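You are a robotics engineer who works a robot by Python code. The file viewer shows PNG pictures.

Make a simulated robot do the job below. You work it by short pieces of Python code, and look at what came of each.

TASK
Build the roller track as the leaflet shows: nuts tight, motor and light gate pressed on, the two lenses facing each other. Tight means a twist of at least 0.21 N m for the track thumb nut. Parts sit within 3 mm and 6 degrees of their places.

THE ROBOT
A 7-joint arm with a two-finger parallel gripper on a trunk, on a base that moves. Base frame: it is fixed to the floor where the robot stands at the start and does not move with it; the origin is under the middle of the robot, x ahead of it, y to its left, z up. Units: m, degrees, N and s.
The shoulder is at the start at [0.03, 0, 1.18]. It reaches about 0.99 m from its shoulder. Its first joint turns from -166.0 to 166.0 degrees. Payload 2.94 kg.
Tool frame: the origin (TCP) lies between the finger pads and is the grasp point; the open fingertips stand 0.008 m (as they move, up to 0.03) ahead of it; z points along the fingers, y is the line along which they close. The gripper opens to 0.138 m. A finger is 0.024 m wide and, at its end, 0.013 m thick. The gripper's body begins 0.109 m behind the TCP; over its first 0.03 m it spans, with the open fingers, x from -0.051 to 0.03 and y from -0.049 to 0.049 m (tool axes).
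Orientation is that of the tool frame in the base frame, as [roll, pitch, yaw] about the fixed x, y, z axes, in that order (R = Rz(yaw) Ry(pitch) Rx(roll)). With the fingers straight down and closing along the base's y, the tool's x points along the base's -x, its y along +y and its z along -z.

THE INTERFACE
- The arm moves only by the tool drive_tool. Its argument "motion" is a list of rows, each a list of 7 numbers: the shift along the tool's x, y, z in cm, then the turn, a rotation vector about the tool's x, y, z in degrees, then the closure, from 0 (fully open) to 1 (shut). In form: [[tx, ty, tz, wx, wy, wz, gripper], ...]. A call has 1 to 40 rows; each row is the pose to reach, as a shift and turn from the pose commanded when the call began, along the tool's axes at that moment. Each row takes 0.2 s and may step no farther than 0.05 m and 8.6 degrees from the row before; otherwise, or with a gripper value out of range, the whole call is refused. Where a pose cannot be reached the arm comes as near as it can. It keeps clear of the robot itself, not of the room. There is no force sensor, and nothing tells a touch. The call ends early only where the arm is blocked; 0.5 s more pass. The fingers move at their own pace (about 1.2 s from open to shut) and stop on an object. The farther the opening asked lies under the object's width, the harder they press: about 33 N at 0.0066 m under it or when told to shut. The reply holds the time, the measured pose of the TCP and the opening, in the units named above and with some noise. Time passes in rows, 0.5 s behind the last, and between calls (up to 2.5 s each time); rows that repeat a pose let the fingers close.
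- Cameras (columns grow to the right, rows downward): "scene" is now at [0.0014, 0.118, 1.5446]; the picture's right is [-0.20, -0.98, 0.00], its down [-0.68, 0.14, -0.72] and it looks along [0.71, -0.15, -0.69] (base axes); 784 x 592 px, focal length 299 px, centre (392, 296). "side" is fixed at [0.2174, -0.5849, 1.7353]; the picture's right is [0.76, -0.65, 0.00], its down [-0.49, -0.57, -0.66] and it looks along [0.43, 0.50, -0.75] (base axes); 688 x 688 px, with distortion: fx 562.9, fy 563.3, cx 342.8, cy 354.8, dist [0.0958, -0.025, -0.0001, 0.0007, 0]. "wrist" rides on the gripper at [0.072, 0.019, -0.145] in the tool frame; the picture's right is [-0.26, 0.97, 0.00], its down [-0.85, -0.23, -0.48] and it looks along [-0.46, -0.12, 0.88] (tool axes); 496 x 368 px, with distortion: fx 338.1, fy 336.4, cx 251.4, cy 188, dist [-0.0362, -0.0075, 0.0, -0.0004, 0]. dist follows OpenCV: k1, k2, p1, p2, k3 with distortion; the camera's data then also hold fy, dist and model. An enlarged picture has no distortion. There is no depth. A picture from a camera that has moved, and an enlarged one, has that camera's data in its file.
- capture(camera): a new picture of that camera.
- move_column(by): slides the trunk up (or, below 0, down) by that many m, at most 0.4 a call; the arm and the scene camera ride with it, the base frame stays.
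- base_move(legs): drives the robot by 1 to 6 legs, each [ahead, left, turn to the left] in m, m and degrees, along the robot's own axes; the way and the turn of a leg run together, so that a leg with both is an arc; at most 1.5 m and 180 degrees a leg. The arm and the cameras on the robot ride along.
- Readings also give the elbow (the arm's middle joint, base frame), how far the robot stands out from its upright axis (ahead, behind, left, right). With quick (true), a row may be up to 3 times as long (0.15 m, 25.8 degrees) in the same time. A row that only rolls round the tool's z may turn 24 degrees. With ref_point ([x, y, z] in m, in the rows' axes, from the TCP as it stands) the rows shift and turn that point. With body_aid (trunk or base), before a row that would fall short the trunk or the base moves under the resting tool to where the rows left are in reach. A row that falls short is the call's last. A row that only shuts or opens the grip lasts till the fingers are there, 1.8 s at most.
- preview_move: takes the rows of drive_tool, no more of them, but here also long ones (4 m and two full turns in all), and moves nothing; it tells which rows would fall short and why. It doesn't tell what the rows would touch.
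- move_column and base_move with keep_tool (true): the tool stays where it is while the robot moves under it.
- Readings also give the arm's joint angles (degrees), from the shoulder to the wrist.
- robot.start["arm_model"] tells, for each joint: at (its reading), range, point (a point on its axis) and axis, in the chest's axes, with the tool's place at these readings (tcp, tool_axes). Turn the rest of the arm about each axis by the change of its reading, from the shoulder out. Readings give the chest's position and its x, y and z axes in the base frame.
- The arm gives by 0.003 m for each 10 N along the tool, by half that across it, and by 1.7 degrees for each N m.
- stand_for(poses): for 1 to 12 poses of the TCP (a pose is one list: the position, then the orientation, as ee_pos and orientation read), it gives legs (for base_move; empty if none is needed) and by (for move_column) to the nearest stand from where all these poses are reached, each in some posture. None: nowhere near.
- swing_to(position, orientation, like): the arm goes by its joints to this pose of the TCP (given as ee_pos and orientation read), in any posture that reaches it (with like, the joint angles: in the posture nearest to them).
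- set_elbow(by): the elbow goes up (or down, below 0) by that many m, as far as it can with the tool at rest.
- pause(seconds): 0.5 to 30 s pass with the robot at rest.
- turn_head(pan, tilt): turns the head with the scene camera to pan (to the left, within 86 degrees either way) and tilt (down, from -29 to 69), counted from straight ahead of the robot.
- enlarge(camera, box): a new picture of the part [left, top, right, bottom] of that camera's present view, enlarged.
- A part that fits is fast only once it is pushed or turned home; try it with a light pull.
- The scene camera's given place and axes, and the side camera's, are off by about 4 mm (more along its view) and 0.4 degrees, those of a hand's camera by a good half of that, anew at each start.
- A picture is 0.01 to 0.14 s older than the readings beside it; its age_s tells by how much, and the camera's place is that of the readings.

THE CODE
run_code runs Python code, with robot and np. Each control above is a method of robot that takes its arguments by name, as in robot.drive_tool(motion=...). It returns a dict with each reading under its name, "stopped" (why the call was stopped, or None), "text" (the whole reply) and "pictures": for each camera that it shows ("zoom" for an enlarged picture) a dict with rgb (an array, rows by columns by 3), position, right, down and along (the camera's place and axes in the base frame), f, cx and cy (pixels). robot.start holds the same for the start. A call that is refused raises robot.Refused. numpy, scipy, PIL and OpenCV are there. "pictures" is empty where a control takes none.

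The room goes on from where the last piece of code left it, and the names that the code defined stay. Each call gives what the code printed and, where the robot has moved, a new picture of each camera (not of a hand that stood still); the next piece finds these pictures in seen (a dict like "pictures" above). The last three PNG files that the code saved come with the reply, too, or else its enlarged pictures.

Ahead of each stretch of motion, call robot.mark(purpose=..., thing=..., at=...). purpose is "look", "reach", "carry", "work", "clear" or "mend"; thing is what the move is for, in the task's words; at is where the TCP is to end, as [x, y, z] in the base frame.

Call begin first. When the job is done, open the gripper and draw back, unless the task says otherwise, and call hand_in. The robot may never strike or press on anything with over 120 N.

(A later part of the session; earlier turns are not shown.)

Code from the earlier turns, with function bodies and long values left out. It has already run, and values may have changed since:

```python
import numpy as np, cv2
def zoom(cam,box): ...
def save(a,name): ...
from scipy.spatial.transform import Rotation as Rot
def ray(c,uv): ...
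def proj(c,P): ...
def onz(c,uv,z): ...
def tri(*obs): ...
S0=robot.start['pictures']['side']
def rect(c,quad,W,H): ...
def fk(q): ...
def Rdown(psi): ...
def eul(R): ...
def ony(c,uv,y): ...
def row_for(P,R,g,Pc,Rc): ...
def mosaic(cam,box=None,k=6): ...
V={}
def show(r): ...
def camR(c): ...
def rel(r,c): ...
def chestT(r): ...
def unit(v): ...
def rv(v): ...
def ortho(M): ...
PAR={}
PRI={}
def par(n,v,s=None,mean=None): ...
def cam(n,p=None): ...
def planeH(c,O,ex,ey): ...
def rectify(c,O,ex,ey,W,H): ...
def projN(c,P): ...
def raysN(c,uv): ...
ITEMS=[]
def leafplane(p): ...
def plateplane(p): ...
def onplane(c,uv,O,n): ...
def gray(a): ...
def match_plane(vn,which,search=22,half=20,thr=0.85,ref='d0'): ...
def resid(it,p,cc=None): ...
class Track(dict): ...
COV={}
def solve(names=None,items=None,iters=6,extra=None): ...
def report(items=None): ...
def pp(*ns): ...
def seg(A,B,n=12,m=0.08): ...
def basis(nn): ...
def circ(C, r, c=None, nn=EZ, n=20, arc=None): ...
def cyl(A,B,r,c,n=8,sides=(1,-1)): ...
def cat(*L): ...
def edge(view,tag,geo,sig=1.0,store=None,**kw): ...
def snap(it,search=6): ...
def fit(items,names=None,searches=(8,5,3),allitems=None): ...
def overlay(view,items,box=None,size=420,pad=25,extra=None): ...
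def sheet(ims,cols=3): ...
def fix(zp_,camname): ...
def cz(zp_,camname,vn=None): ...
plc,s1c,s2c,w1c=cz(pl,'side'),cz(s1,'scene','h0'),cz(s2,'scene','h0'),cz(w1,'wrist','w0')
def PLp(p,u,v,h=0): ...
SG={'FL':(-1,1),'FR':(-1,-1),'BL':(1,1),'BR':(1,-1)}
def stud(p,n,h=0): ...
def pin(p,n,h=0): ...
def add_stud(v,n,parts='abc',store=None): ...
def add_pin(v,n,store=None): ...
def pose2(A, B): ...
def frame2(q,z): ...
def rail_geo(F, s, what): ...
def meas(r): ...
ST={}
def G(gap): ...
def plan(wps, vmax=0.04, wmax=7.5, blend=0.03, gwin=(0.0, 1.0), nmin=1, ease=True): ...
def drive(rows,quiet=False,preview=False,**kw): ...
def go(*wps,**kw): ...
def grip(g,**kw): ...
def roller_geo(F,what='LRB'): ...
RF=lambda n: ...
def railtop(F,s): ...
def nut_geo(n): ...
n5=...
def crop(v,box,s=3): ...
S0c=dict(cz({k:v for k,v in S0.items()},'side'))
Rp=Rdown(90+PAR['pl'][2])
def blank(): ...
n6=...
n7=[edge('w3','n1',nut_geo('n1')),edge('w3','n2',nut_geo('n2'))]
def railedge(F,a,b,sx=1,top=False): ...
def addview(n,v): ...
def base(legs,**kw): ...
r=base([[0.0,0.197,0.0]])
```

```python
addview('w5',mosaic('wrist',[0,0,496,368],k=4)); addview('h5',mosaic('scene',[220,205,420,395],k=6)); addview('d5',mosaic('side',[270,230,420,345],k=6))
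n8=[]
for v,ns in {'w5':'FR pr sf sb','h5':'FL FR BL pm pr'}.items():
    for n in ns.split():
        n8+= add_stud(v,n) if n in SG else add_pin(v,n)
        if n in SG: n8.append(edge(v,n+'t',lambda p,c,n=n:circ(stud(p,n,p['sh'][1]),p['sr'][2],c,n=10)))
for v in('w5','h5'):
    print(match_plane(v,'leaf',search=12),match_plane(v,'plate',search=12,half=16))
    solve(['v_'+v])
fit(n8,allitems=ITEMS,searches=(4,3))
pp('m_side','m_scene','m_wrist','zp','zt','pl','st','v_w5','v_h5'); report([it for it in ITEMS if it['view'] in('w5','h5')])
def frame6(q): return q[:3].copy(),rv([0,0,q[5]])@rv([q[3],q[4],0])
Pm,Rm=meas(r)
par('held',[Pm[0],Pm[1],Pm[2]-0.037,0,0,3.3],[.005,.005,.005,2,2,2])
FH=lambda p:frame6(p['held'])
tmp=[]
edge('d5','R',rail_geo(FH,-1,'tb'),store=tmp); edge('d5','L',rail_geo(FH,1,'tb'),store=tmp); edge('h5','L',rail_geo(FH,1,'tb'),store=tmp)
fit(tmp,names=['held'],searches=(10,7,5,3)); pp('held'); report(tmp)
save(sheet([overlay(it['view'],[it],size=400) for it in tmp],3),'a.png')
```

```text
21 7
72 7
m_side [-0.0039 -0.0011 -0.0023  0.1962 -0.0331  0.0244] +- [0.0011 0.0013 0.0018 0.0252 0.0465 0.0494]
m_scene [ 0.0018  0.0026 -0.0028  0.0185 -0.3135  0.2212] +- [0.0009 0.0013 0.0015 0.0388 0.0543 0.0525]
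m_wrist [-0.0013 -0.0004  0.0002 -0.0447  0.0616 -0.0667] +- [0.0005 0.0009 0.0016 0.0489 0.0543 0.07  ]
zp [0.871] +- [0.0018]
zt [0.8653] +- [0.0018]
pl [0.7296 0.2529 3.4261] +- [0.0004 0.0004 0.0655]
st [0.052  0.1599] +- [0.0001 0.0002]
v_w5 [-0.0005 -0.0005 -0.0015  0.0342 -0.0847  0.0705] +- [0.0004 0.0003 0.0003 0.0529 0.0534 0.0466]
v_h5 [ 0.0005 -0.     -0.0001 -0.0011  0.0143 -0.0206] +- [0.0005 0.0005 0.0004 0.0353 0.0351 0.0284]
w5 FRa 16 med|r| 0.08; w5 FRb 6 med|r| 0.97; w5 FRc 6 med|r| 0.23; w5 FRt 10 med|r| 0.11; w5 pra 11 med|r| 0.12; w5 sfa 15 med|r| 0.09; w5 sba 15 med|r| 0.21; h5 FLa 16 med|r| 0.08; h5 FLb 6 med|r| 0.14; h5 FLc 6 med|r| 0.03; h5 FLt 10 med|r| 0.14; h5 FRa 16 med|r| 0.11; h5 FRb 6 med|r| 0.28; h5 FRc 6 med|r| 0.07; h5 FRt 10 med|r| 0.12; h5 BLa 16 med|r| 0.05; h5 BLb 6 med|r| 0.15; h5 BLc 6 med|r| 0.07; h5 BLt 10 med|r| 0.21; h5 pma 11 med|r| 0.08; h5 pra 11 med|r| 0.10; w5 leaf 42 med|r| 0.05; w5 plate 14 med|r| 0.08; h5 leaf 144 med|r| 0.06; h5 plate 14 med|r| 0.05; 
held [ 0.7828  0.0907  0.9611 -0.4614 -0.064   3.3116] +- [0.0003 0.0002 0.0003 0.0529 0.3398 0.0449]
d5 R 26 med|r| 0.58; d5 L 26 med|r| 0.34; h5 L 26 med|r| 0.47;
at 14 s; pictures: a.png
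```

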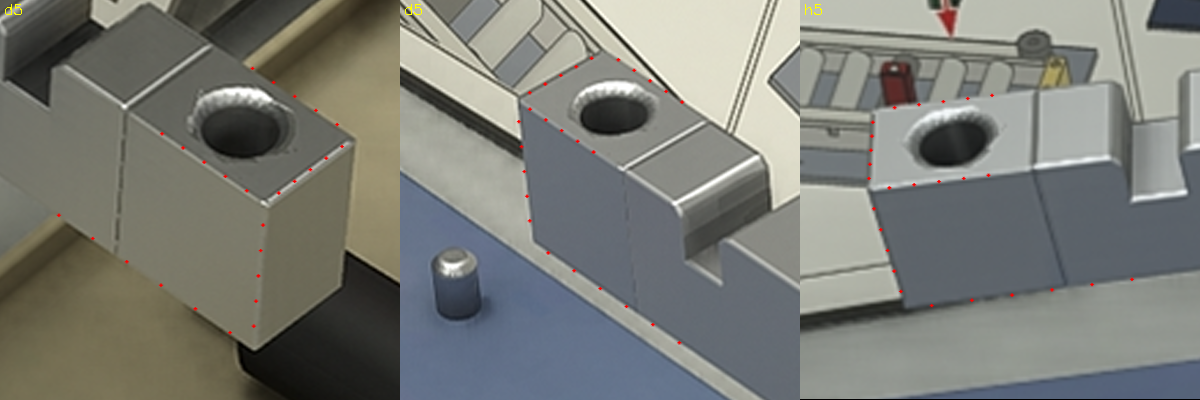

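```python
fit([it for it in ITEMS if it['tag'][:4]=='rail'],allitems=ITEMS,searches=(3,)); fit(tmp,names=['held'],searches=(3,3)); pp('raild','held','zp','pl')
def correct(Pobj,Robj,Pt,Rt):
    # command that takes the held thing from its seen pose to the wanted one
    D=Rt@Robj.T; return Pt+D@(ST['P']-Pobj), D@ST['R']
Po,Ro=FH(PAR); c=cam('w5'); HELD=(camR(c).T@(Po-c['position']),camR(c).T@Ro)
Pt=PLp(PAR,PAR['st'][0],0,0.046+0.007); Rt=rv([0,0,PAR['pl'][2]])
Pc,Rc=correct(Po,Ro,Pt,Rt); print(Pt,Pc,eul(Rc))
r=go((Pc+[0,-0.005,0.025],Rc,1),(Pc,Rc,1),vmax=0.03,blend=0.02)
```

```text
raild [0.0091 0.1725 0.0276 0.0068] +- [0.     0.0002 0.0001 0.002 ]
held [ 0.7828  0.0907  0.961  -0.4793 -0.1075  3.3117] +- [0.0003 0.0002 0.0003 0.0528 0.3387 0.0447]
zp [0.8709] +- [0.0018]
pl [0.7296 0.2529 3.4391] +- [0.0004 0.0004 0.0654]
[0.7815 0.256  0.9239] [0.7802 0.2609 0.9625] [179.8937   0.4796 -86.415 ]
t 15.9 P [0.7815 0.2568 0.9604] dP mm [ 1.3 -4.1 -2.1] dR [ 0.03 -0.1   0.31] gap 0.0179 q [-19.1, 48.8, 5.9, 73.7, -4.6, 57.5, -63.0] chestz 1.1802
at 16 s; pictures: scene, wrist, side
```

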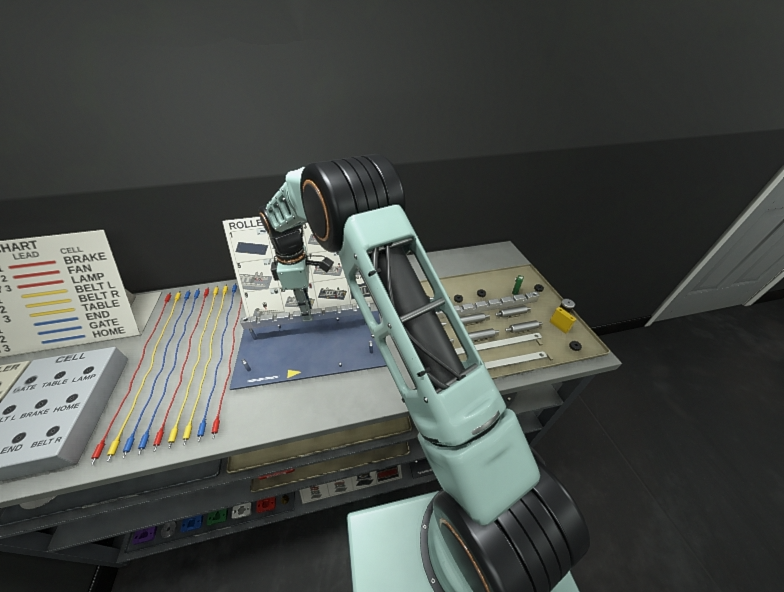

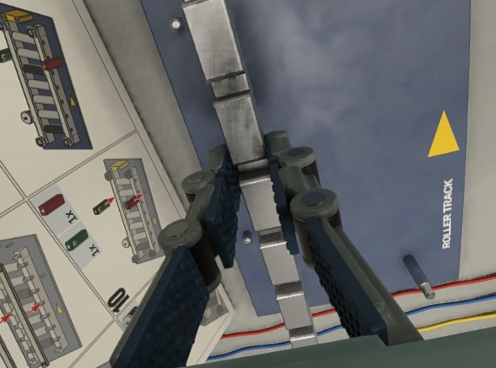

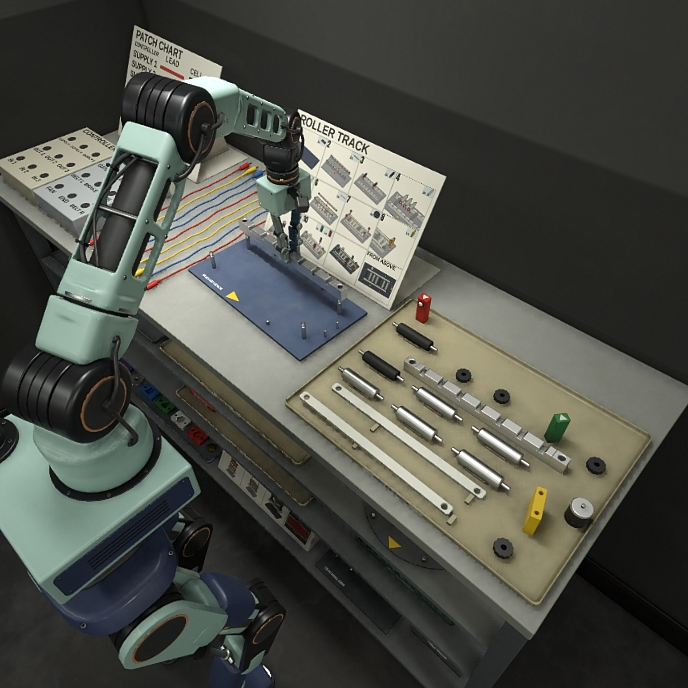

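```python
CNT=[6]
def snapviews(wbox=None,hbox=None,dbox=None,wk=4):
    k=CNT[0]; CNT[0]+=1; o=[]
    if wbox is not None: addview('w%d'%k,mosaic('wrist',wbox,k=wk))
    if hbox is not None: addview('h%d'%k,mosaic('scene',hbox,k=6))
    if dbox is not None: addview('d%d'%k,mosaic('side',dbox,k=6))
    return 'w%d'%k,'h%d'%k,'d%d'%k
def localize(v,feats='',leaf=True,plate=True,store=None,s0=14):
    its=[]
    for n in feats.split():
        its+= add_stud(v,n) if n in SG else add_pin(v,n)
        if n in SG: its.append(edge(v,n+'t',lambda p,c,n=n:circ(stud(p,n,p['sh'][1]),p['sr'][2],c,n=10)))
    mine=lambda:[it for it in ITEMS if it['view']==v]
    a=match_plane(v,'leaf',search=s0) if leaf else 0; b=match_plane(v,'plate',search=s0,half=16) if plate else 0
    if a>=2 or b>=2:
        for it in mine(): it['c']=10
        solve(['v_'+v],mine())
        for it in mine(): it['c']=1.5
        fit(its,['v_'+v],(5,3),mine())
    else: fit(its,['v_'+v],(s0,8,5,3),mine())
    print(v,a,b,PAR['v_'+v],COV['v_'+v]); report(mine())
w,h,d=snapviews([0,0,496,368],[225,230,375,395],[225,205,365,325])
localize(w,'FL pg pm'); localize(h,'FL pr')
c=cam(w); Pw,Rw=c['position']+camR(c)@HELD[0],camR(c)@HELD[1]
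def toq(P,R):
    e=Rot.from_matrix(R).as_euler('xyz',degrees=True); return np.r_[P,e]
print('by wrist',toq(Pw,Rw))
par('held',toq(Pw,Rw),[.003,.003,.003,1,.5,1]); tmp=[]
edge(d,'R',rail_geo(FH,-1,'tb'),store=tmp); edge(d,'L',rail_geo(FH,1,'tb'),store=tmp); edge(h,'L',rail_geo(FH,1,'tb'),store=tmp)
fit(tmp,names=['held'],searches=(5,3,3)); pp('held'); report(tmp)
def holes_err(P,R):
    for s,n in((1,BK+'L'),(-1,BK+'R')): print(n,'hole - stud top mm',np.round((P+R@[0,s*PAR['st'][1],0]-stud(PAR,n,PAR['sh'][1]))*1000,1))
BK='B'; holes_err(*FH(PAR)); holes_err(Pw,Rw)
save(sheet([overlay(it['view'],[it],size=400,pad=60,extra=circ(stud(PAR,BK+it['tag'],0),0.005,n=12)[0]) for it in tmp],3),'a.png')
```

```text
w6 16 7 [-0.0004 -0.0011  0.0001 -0.0506  0.0049  0.0233] [0.0001 0.0002 0.     0.0356 0.0287 0.0125]
w6 FLa 16 med|r| 0.33; w6 FLb 6 med|r| 0.18; w6 FLc 6 med|r| 0.48; w6 FLt 10 med|r| 0.53; w6 pga 11 med|r| 0.13; w6 pma 11 med|r| 0.11; w6 leaf 32 med|r| 0.10; w6 plate 14 med|r| 0.38; 
h6 28 7 [-0.0003  0.     -0.0001 -0.0045 -0.0175 -0.0054] [0.0005 0.0005 0.0003 0.0306 0.0303 0.0204]
h6 FLa 16 med|r| 0.05; h6 FLb 6 med|r| 0.16; h6 FLc 6 med|r| 0.05; h6 FLt 10 med|r| 0.16; h6 pra 11 med|r| 0.06; h6 leaf 56 med|r| 0.08; h6 plate 14 med|r| 0.05; 
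by wrist [ 0.7822  0.2555  0.9233  0.3218 -0.0907  3.7081]
held [ 0.7827  0.2564  0.9228  0.4193 -0.7237  3.7244] +- [0.0003 0.0003 0.0003 0.0464 0.302  0.0381]
d6 R 26 med|r| 0.33; d6 L 26 med|r| 0.33; h6 L 26 med|r| 0.39; 
BL hole - stud top mm [0.3 0.3 6.9]
BR hole - stud top mm [2.  0.4 4.6]
BL hole - stud top mm [-0.  -0.6  7.1]
BR hole - stud top mm [ 1.5 -0.5  5.3]
at 16 s; pictures: a.png
```

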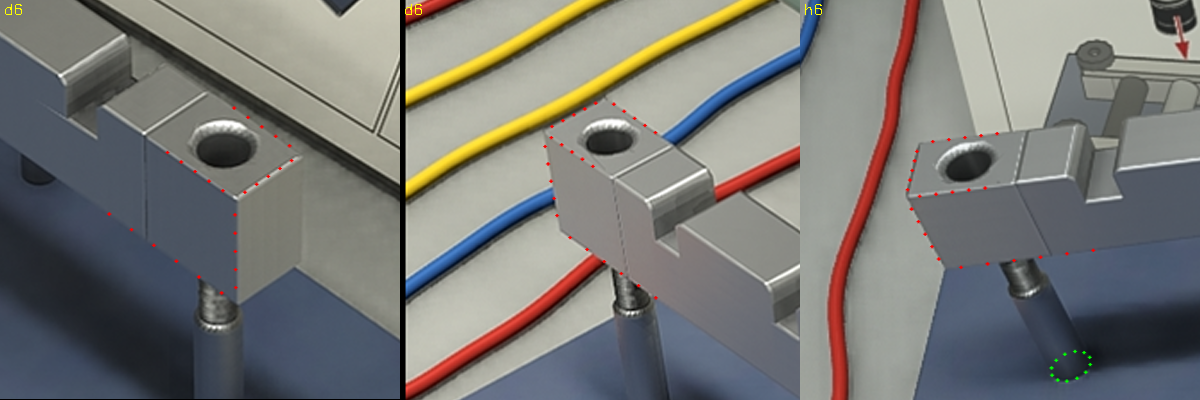

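```python
solve(iters=3); pp('m_wrist','zp','pl','st','v_w6'); report([it for it in ITEMS if it['view']=='w6'])
fit(tmp,names=['held'],searches=(3,)); Po,Ro=FH(PAR); c=cam(w); Pw,Rw=c['position']+camR(c)@HELD[0],camR(c)@HELD[1]
holes_err(Po,Ro); holes_err(Pw,Rw)
q=(toq(Po,Ro)+toq(Pw,Rw))/2; q[4]=0; Po,Ro=frame6(q)
Rt=rv([0,0,PAR['pl'][2]])
Pc,Rc=correct(Po,Ro,PLp(PAR,PAR['st'][0],0,0.046+0.003),Rt); print(Pc-ST['P'],eul(Rc))
r=go((Pc,Rc,1),(Pc-[0,0,0.010],Rc,1),vmax=0.005,blend=0.002)
```

```text
m_wrist [-0.0014 -0.0006  0.     -0.0642  0.0618 -0.0776] +- [0.0004 0.0009 0.0015 0.0446 0.0489 0.0625]
zp [0.871] +- [0.0017]
pl [0.7295 0.2531 3.4343] +- [0.0003 0.0003 0.0561]
st [0.052 0.16 ] +- [0.0001 0.0001]
v_w6 [-0.0002 -0.0006  0.0002 -0.0314 -0.0047  0.0175] +- [0.0004 0.0003 0.0003 0.0534 0.0514 0.0432]
w6 FLa 16 med|r| 0.18; w6 FLb 6 med|r| 0.16; w6 FLc 6 med|r| 0.50; w6 FLt 10 med|r| 0.35; w6 pga 11 med|r| 0.12; w6 pma 11 med|r| 0.11; w6 leaf 32 med|r| 0.09; w6 plate 14 med|r| 0.16; 
BL hole - stud top mm [0.3 0.3 7. ]
BR hole - stud top mm [2.2 0.4 4.1]
BL hole - stud top mm [-0.1 -0.6  7.3]
BR hole - stud top mm [ 1.5 -0.5  5.5]
[-0.001   0.0004 -0.0031] [179.8949   0.0631 -86.7234]
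t 17.1 P [0.7813 0.2577 0.9485] dP mm [ 2.1 -3.6 -0.9] dR [0.03 0.1  0.02] gap 0.0179 q [-19.6, 50.0, 5.5, 73.6, -4.9, 56.7, -62.0] chestz 1.1802
at 17 s; pictures: scene, wrist, side
```

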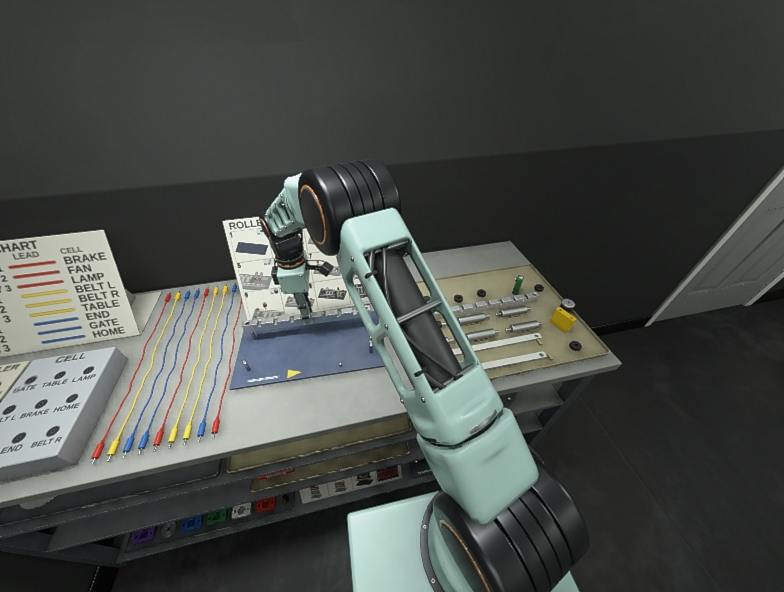

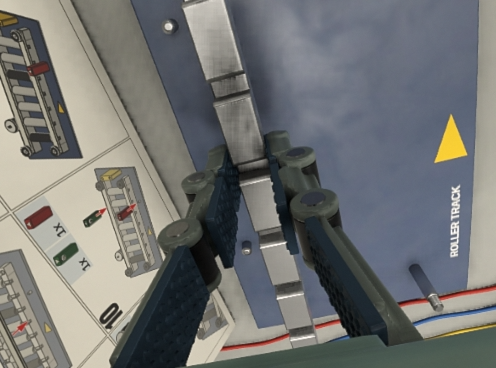

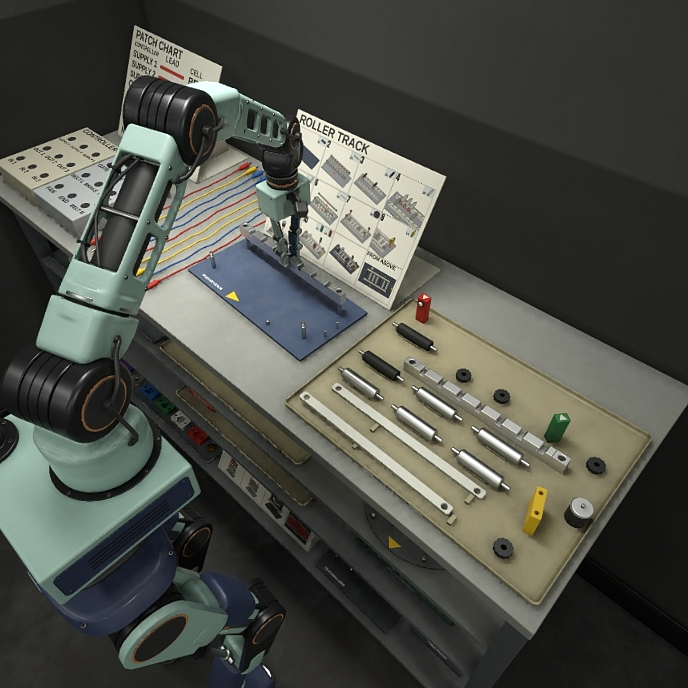

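```python
def quiet(f,*a,**k):
    import io,contextlib
    with contextlib.redirect_stdout(io.StringIO()): return f(*a,**k)
def rail_check(wf='FL pg pm',hf='FL pr',pic=True):
    global w,h,d,tmp
    w,h,d=snapviews([0,0,496,368],[225,230,375,395],[195,205,365,345])
    quiet(localize,w,wf); quiet(localize,h,hf)
    c=cam(w); Pw,Rw=c['position']+camR(c)@HELD[0],camR(c)@HELD[1]
    par('held',toq(Pw,Rw),[.003,.003,.003,1,.2,1]); tmp=[]
    edge(d,'R',rail_geo(FH,-1,'tb'),store=tmp); edge(d,'L',rail_geo(FH,1,'tb'),store=tmp); edge(h,'L',rail_geo(FH,1,'tb'),store=tmp)
    fit(tmp,names=['held'],searches=(5,3,3)); print('ends ',PAR['held']); print('wrist',toq(Pw,Rw)); report(tmp+[it for it in ITEMS if it['view']==w and it['tag'] in('leaf','plate')])
    holes_err(*FH(PAR)); holes_err(Pw,Rw)
    save(sheet([overlay(it['view'],[it],size=330,pad=60,extra=circ(stud(PAR,BK+it['tag'],0),0.005,n=12)[0]) for it in tmp],3),'a.png')
    q=(PAR['held']+toq(Pw,Rw))/2; q[4]=0
    return frame6(q)
Po,Ro=rail_check()
```

```text
ends  [ 0.7814  0.2571  0.9102  0.0487 -0.1017  3.3255]
wrist [ 0.7809  0.256   0.9111 -0.1668  0.0202  3.2052]
d7 R 26 med|r| 0.14; d7 L 26 med|r| 0.47; h7 L 26 med|r| 0.39; w7 leaf 30 med|r| 0.19; w7 plate 14 med|r| 0.10; 
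BL hole - stud top mm [ 0.2  0.9 -6.8]
BR hole - stud top mm [-0.4  0.9 -7.1]
BL hole - stud top mm [ 0.1 -0.1 -6.5]
BR hole - stud top mm [-1.2 -0.2 -5.5]
at 17 s; pictures: a.png
```

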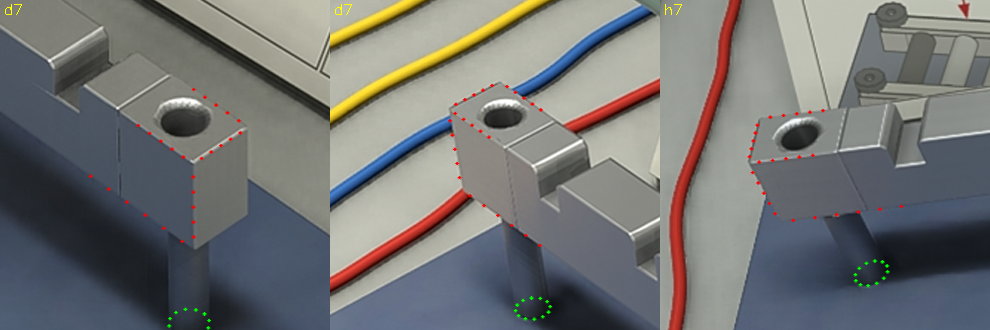

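```python
Pc,Rc=correct(Po,Ro,PLp(PAR,PAR['st'][0],0,-0.0005),Rt); print(Pc-ST['P'])
r=go((Pc,Rc,1),vmax=0.007)
```

```text
[ 0.0003 -0.0004 -0.0401]
t 18.8 P [0.7815 0.2566 0.9085] dP mm [ 2.  -4.3 -0.7] dR [-0.13  0.19 -0.15] gap 0.0179 q [-19.6, 53.6, 5.5, 73.9, -5.4, 52.9, -62.0] chestz 1.1802
at 19 s; pictures: scene, wrist, side
```

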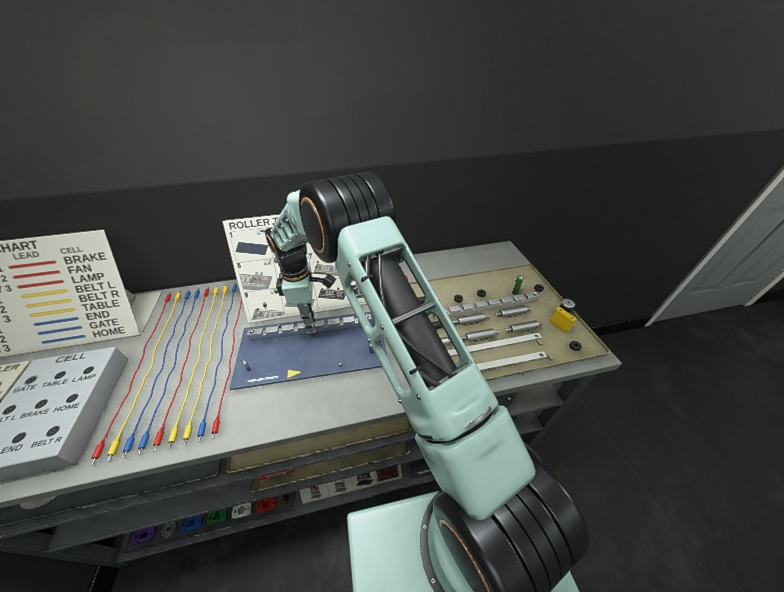

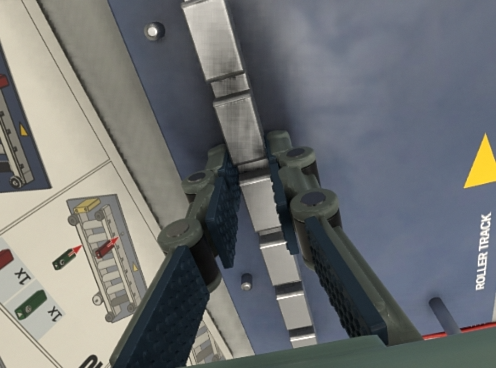

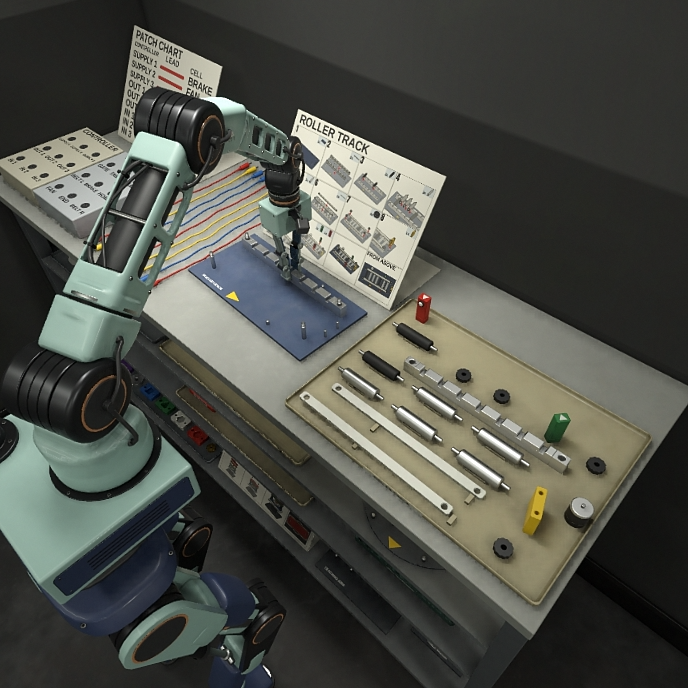

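```python
robot.mark(purpose='clear',thing='rail',at=[0.7815,0.256,0.985])
r=grip(G(0.036),quiet=True)
B=PAR['railB']; print(B); Rg=Rdown(90+B[2]); tgt=np.array([B[0]+0.0005,B[1]+0.0005,0.9005])
robot.mark(purpose='reach',thing='rail',at=[float(x) for x in tgt])
r=go((ST['P']+[0,0,0.085],ST['R'],G(0.036)),(tgt+[0,0,0.085],Rg,G(0.036)),(tgt,Rg,G(0.036)),blend=0.04)
```

```text
[ 0.8148 -0.2771  6.4814]
t 24.1 P [ 0.8143 -0.2809  0.8992] dP mm [-1.  -4.3 -1.3] dR [-0.18 -0.22  0.02] gap 0.0355 q [30.5, 56.6, 2.8, 69.6, -3.0, 53.7, -118.5] chestz 1.1806
at 24 s; pictures: scene, wrist, side
```

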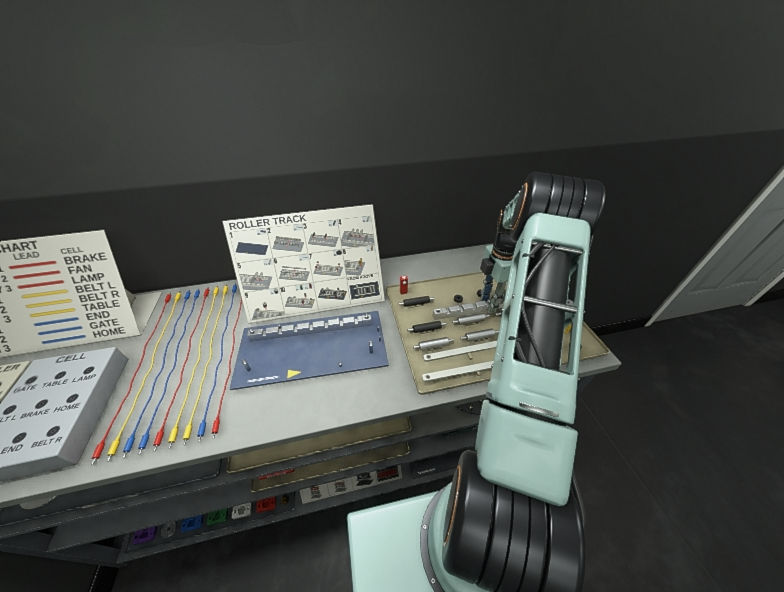

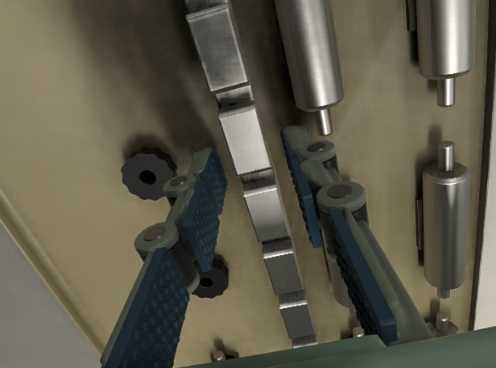

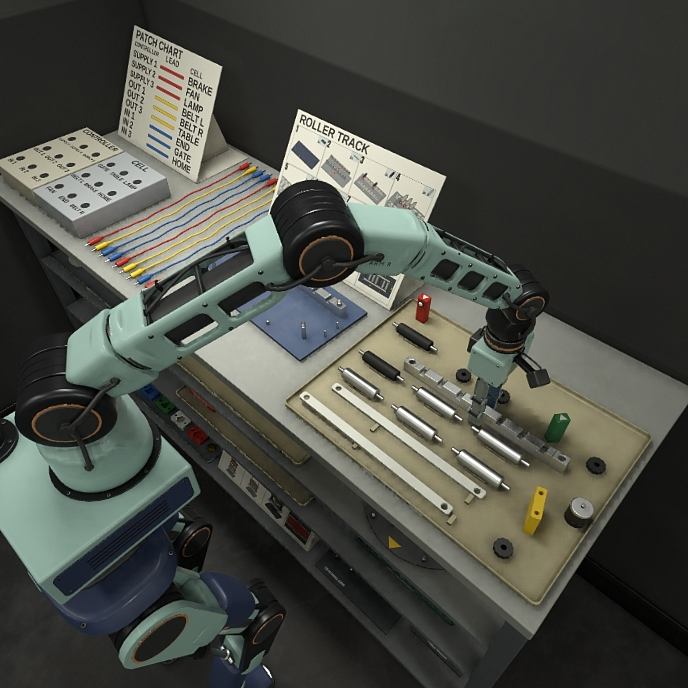

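```python
def rebase(k=0.7,kr=0.3,load=0.0):
    ST['P']=ST['P']+k*(ST['dP']+[0,0,load]); ST['R']=rv(kr*ST['dR'])@ST['R']; ST['dP']=ST['dP']*(1-k); ST['dR']=ST['dR']*(1-kr)
rebase()
r=grip(1.0)
w,h,d=snapviews([150,0,496,368],None,[395,345,585,485]); blank()
n9=[edge(w,'r_sc',roller_geo(RF('sc'))),edge(w,'r_se',roller_geo(RF('se'),'L')),edge(w,'r_sd',roller_geo(RF('sd'),'L'))]
fit(n9,['v_'+w],(14,9,5,3)); report(n9); pp('v_'+w)
par('held',[B[0],B[1],PAR['zt'][0],0,0,B[2]],[.003,.003,.0002,.05,.05,1]); tmp=[]
edge(d,'R',rail_geo(FH,-1,'tb'),store=tmp); edge(d,'L',rail_geo(FH,1,'tb'),store=tmp)
fit(tmp,names=['held'],searches=(5,3,3)); pp('held'); report(tmp)
Po,Ro=FH(PAR); c=cam(w); HELD=(camR(c).T@(Po-c['position']),camR(c).T@Ro)
BK='F'; Pt=PLp(PAR,-PAR['st'][0],0,0.046+0.009)
Pc,Rc=correct(Po,Ro,Pt,Rt); print(Pt,Pc,eul(Rc))
robot.mark(purpose='carry',thing='rail',at=[float(Pc[0]),float(Pc[1]),0.905])
up=ST['P']+[0,0,0.105]
r=go((up,ST['R'],1),([Pc[0],Pc[1],up[2]-0.005],Rc,1),(Pc,Rc,1),vmax=0.035,blend=0.03)
```

```text
t 24.8 P [ 0.8141 -0.2809  0.8991] dP mm [-0.5 -1.3 -0.5] dR [-0.13 -0.06  0.01] gap 0.018 q [30.5, 56.6, 2.8, 69.6, -3.0, 53.7, -118.5] chestz 1.1806
w8 r_sc 40 med|r| 0.11; w8 r_se 13 med|r| 0.13; w8 r_sd 13 med|r| 0.18; 
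v_w8 [ 0.0009 -0.0006  0.0006  0.1825  0.001  -0.0526] +- [0.0002 0.0002 0.0002 0.0548 0.0691 0.0468]
held [ 0.8156 -0.277   0.8651 -0.0259 -0.0024  6.5826] +- [0.0001 0.0001 0.0002 0.0458 0.0495 0.0408]
d8 R 26 med|r| 0.22; d8 L 26 med|r| 0.24; 
[0.6776 0.2499 0.926 ] [0.6765 0.2474 0.9605] [-179.9424   -0.0341  -86.6613]
t 29.7 P [0.677  0.2443 0.9599] dP mm [ 0.5 -3.1 -0.6] dR [ 0.34 -0.02  0.16] gap 0.018 q [-20.7, 36.1, 8.6, 98.6, -6.9, 45.7, -55.6] chestz 1.1807
at 30 s; pictures: scene, wrist, side, z.png
```

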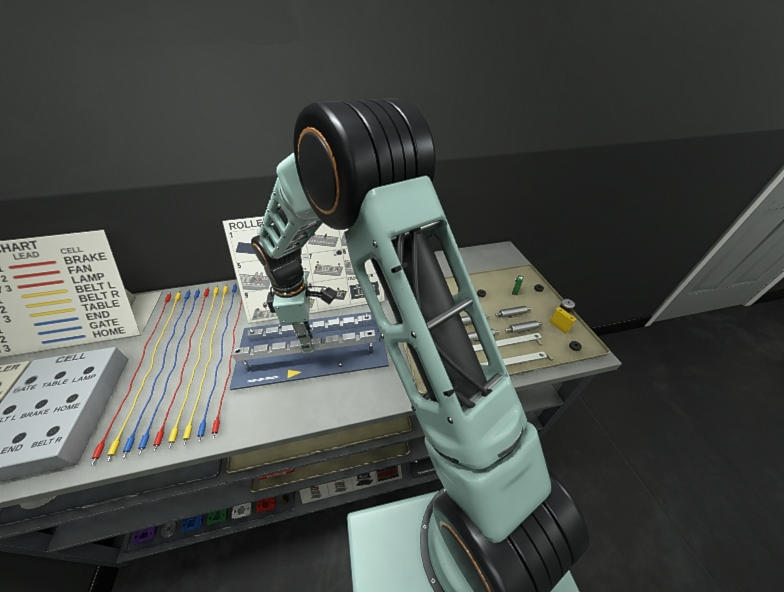

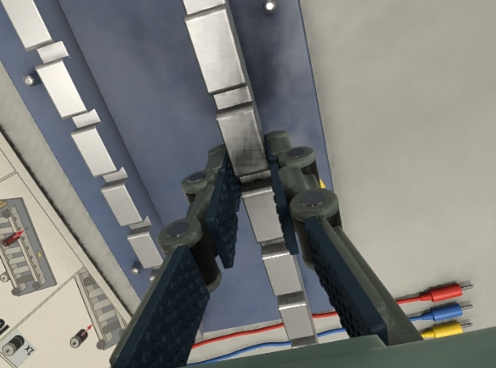

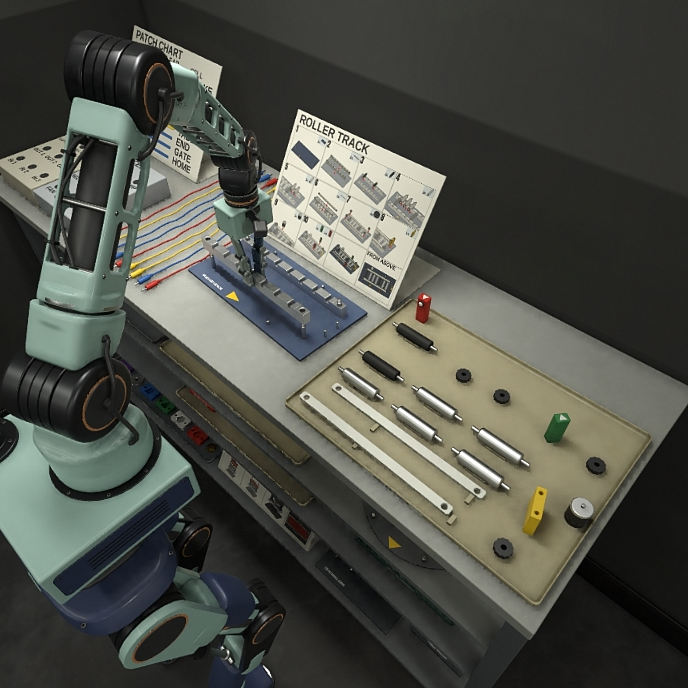

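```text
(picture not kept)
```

```python
w,h,d=snapviews([0,0,400,368],[222,230,392,395],[190,220,365,350])
quiet(localize,w,'pr',plate=False); quiet(localize,h,'pr')
c=cam(w); Pw,Rw=c['position']+camR(c)@HELD[0],camR(c)@HELD[1]
par('held',toq(Pw,Rw),[.003,.003,.003,1,.2,1]); tmp=[]
for v in(d,h):
    for s,k in((1,'L'),(-1,'R')): edge(v,k,rail_geo(FH,s,'tb'),store=tmp)
fit(tmp,names=['held'],searches=(7,4,3)); print('ends ',PAR['held']); print('wrist',toq(Pw,Rw)); report(tmp+[it for it in ITEMS if it['view'] in(w,h)])
holes_err(*FH(PAR)); holes_err(Pw,Rw)
save(sheet([overlay(it['view'],[it],size=330,pad=50,extra=circ(stud(PAR,BK+it['tag'],0),0.005,n=12)[0]) for it in tmp],4),'a.png')
```

```text
ends  [ 0.6778  0.25    0.9252  0.4652 -0.1029  3.5033]
wrist [0.6781 0.2491 0.9251 0.5037 0.019  3.4407]
d9 L 26 med|r| 0.30; d9 R 26 med|r| 0.17; h9 L 26 med|r| 0.32; h9 R 26 med|r| 0.42; w9 pra 11 med|r| 0.41; w9 leaf 10 med|r| 0.11; h9 pra 11 med|r| 0.15; h9 leaf 58 med|r| 0.07; h9 plate 14 med|r| 0.06; 
FL hole - stud top mm [-0.1  0.1  9.4]
FR hole - stud top mm [0.3 0.1 6.8]
FL hole - stud top mm [ 0.5 -0.8  9.4]
FR hole - stud top mm [ 0.5 -0.8  6.6]
at 30 s; pictures: a.png
```

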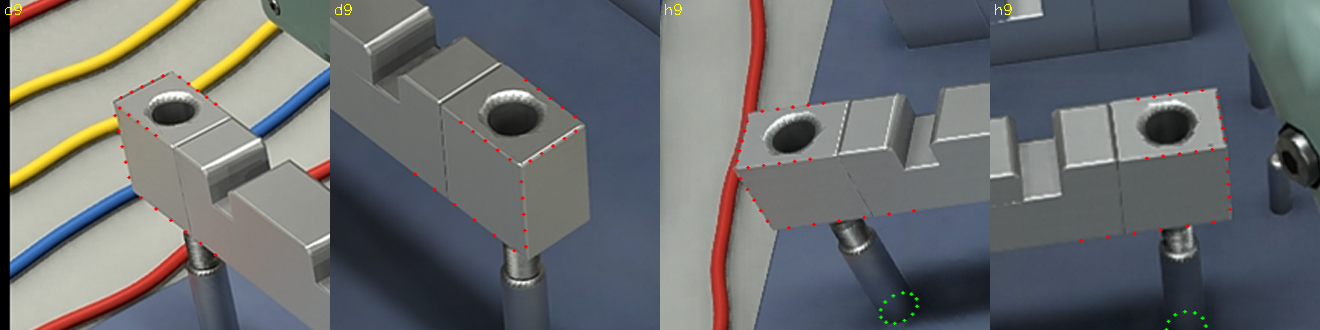

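```python
q=(2*PAR['held']+toq(Pw,Rw))/3; q[4]=0; q[3]-=0.1; Po,Ro=frame6(q)
P1,Rc=correct(Po,Ro,PLp(PAR,-PAR['st'][0],0,0.046+0.002),Rt)
P2,Rc=correct(Po,Ro,PLp(PAR,-PAR['st'][0],0,-0.0005),Rt); print(P1-ST['P'],P2-ST['P'])
r=go((P1,Rc,1),(P2,Rc,1),vmax=0.007,blend=0.002)
```

```text
[-0.0003  0.0004 -0.0062] [-0.0003  0.0004 -0.0547]
t 32.2 P [0.6779 0.246  0.9064] dP mm [ 1.7 -1.8  0.6] dR [0.11 0.07 0.21] gap 0.018 q [-21.7, 41.8, 7.6, 98.9, -8.4, 40.0, -54.2] chestz 1.1807
at 32 s; pictures: scene, wrist, side
```

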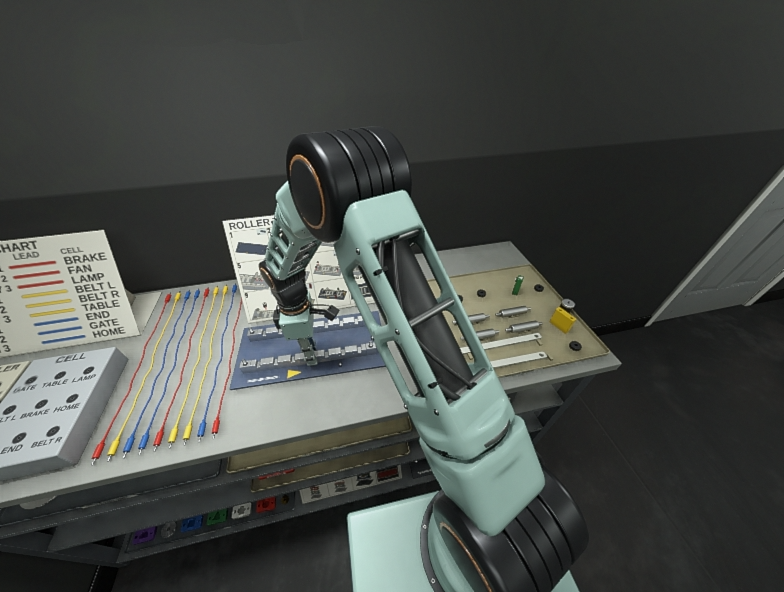

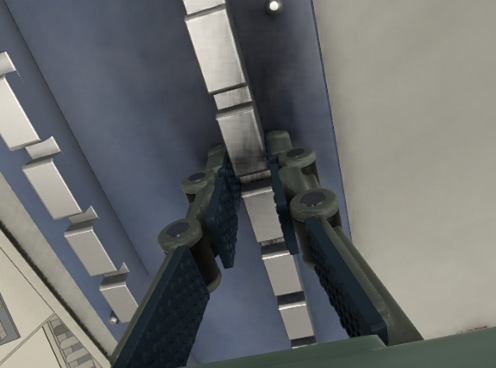

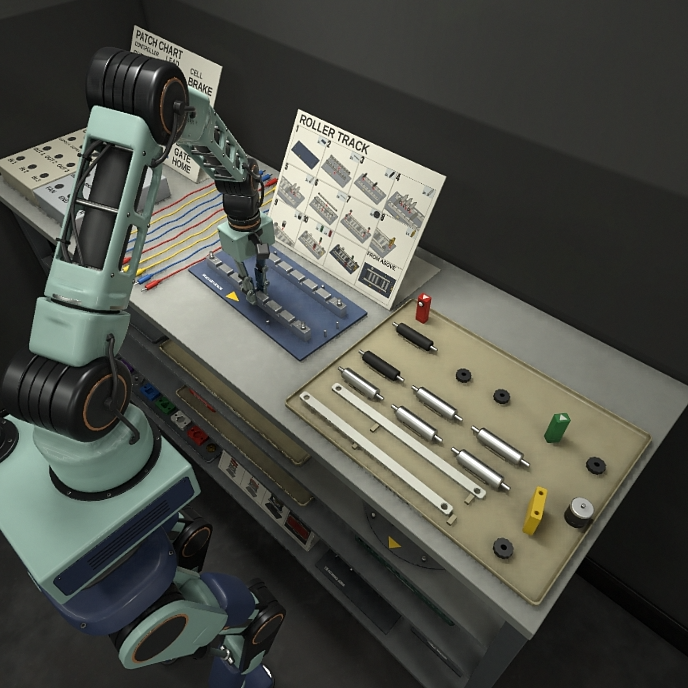

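```python
rebase()
robot.mark(purpose='clear',thing='rail',at=[0.678,0.246,0.985])
r=grip(G(0.038),quiet=True)
def to_roller(n,gap=0.038,zt=0.98,gwait=None):
    q=PAR['r_'+n]; Rg=Rdown(90+q[2]); tgt=np.array([q[0],q[1],0.8995])
    robot.mark(purpose='reach',thing='black roller' if n[0]=='k' else 'steel roller',at=[float(x) for x in tgt])
    up=np.r_[ST['P'][:2],zt]
    return go((up,ST['R'],ST['g']),(np.r_[tgt[:2],zt],Rg,G(gap)),(tgt,Rg,G(gap)),blend=0.035)
r=to_roller('k2')
```

```text
t 36.2 P [ 0.753  -0.0749  0.8997] dP mm [0.1 1.2 0.2] dR [ 0.1   0.01 -0.33] gap 0.0376 q [14.8, 42.0, 5.8, 99.8, -6.1, 38.5, -96.2] chestz 1.1795
at 36 s; pictures: scene, wrist, side
```

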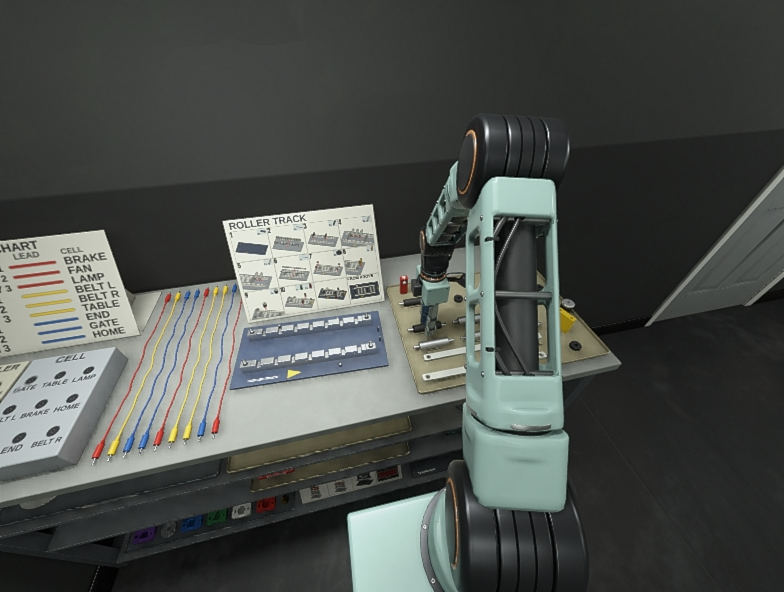

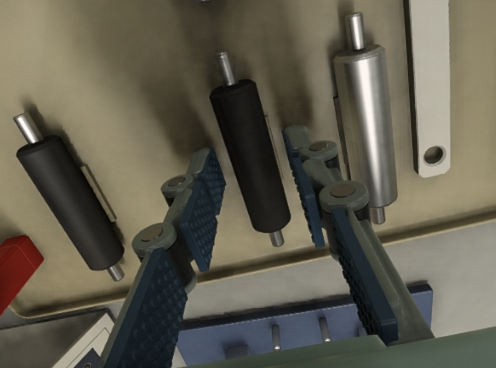

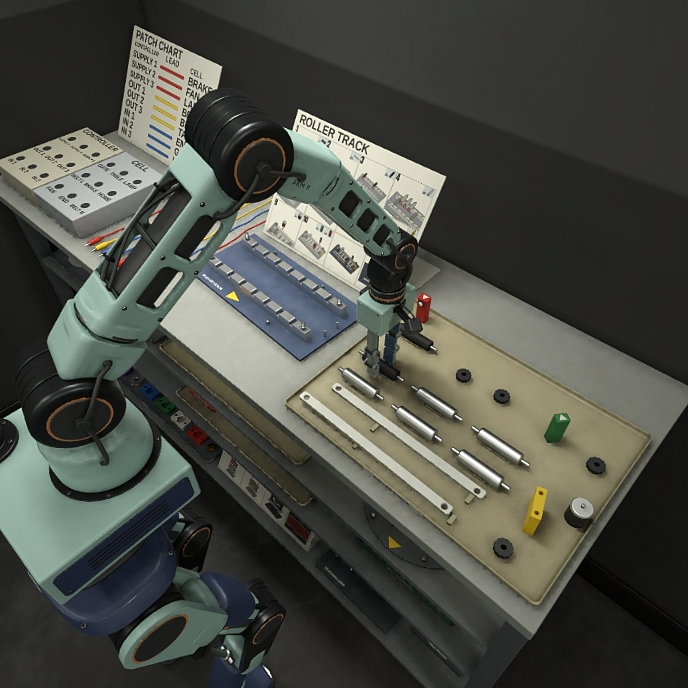

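```python
r=grip(1.0)
w,h,d=snapviews([0,0,496,300],[222,230,392,395],[200,220,365,350])
quiet(localize,h,'pr sf sb')
nn=[edge(w,'r_sa',roller_geo(RF('sa'),'RB')),edge(w,'r_k1',roller_geo(RF('k1')))]
fit(nn,['v_'+w],(14,9,5,3)); report(nn); pp('v_'+w)
for k,sx in(('rF',-1),('rB',1)):
    P_=PLp(PAR,sx*PAR['st'][0],0); par(k,[P_[0],P_[1],PAR['pl'][2]],[.002,.002,.5])
FR_=lambda k:(lambda p:frame2(p[k],p['zp'][0]))
par('notch',[0.043,0.0046,0.009],[.001,.001,.002])
def notch_geo(F,idx=range(7),sx=-1):
    def g(p,c):
        O,R=F(p); w,L,hh,rh=p['raild']; pt,hw,dp=p['notch']; W=lambda x,y,z:O+R@np.array([x,y,z]); o=[]
        for i in idx:
            y=(3-i)*pt
            o+=[seg(W(sx*w,y+s*hw,hh-dp+0.001),W(sx*w,y+s*hw,hh-0.0035),3,0) for s in(1,-1)]+[seg(W(sx*w,y-hw,hh-dp),W(sx*w,y+hw,hh-dp),3,.25)]
        return cat(*o)
    return g
tmp=[]
for k in('rF','rB'):
    for s,e in((1,'L'),(-1,'R')):
        edge(h,k+e,rail_geo(FR_(k),s,'tb'),store=tmp)
    edge(d,k+'R',rail_geo(FR_(k),-1,'tb'),store=tmp)
    edge(h,k+'n',notch_geo(FR_(k)),store=tmp); edge(d,k+'n',notch_geo(FR_(k),range(1,7)),store=tmp)
fit(tmp,['rF','rB','notch'],(5,4,3,3)); pp('rF','rB','notch'); print(PLp(PAR,-.052,0),PLp(PAR,.052,0)); report(tmp)
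U=projN(cam(h),np.array([PLp(PAR,0.09,0.19,0.05),PLp(PAR,-0.09,-0.19,0),PLp(PAR,-0.09,0.19,0),PLp(PAR,0.09,-0.19,0.05)]))
save(overlay(h,tmp,box=[U[:,0].min()-10,U[:,1].min()-10,U[:,0].max()+10,U[:,1].max()+10],size=1400),'a.png')
save(crop(d,[480,330,920,680],2.2),'b.png')
```

```text
t 37.0 P [ 0.753  -0.0749  0.8998] dP mm [0.1 1.2 0.3] dR [ 0.11 -0.09  0.07] gap 0.0244 q [14.9, 42.0, 5.9, 99.8, -6.3, 38.5, -96.6] chestz 1.1795
w10 r_sa 27 med|r| 0.00; w10 r_k1 40 med|r| 0.46; 
v_w10 [ 0.0001 -0.0003  0.0009  0.0967  0.1113 -0.2968] +- [0.0003 0.0002 0.0001 0.0561 0.0744 0.0387]
rF [0.6776 0.25   3.4962] +- [0.0001 0.0001 0.0229]
rB [0.7815 0.2558 3.3957] +- [0.0001 0.0001 0.0265]
notch [0.043  0.0043 0.0099] +- [0.     0.     0.0001]
[0.6776 0.2499 0.871 ] [0.7815 0.2562 0.871 ]
h10 rFL 26 med|r| 0.13; h10 rFR 26 med|r| 0.22; d10 rFR 26 med|r| 0.16; h10 rFn 63 med|r| 0.14; d10 rFn 54 med|r| 0.16; h10 rBL 26 med|r| 0.22; h10 rBR 26 med|r| 0.30; d10 rBR 26 med|r| 0.11; h10 rBn 63 med|r| 0.18; d10 rBn 54 med|r| 0.15;
at 37 s; pictures: scene, wrist, side, a.png, b.png
```

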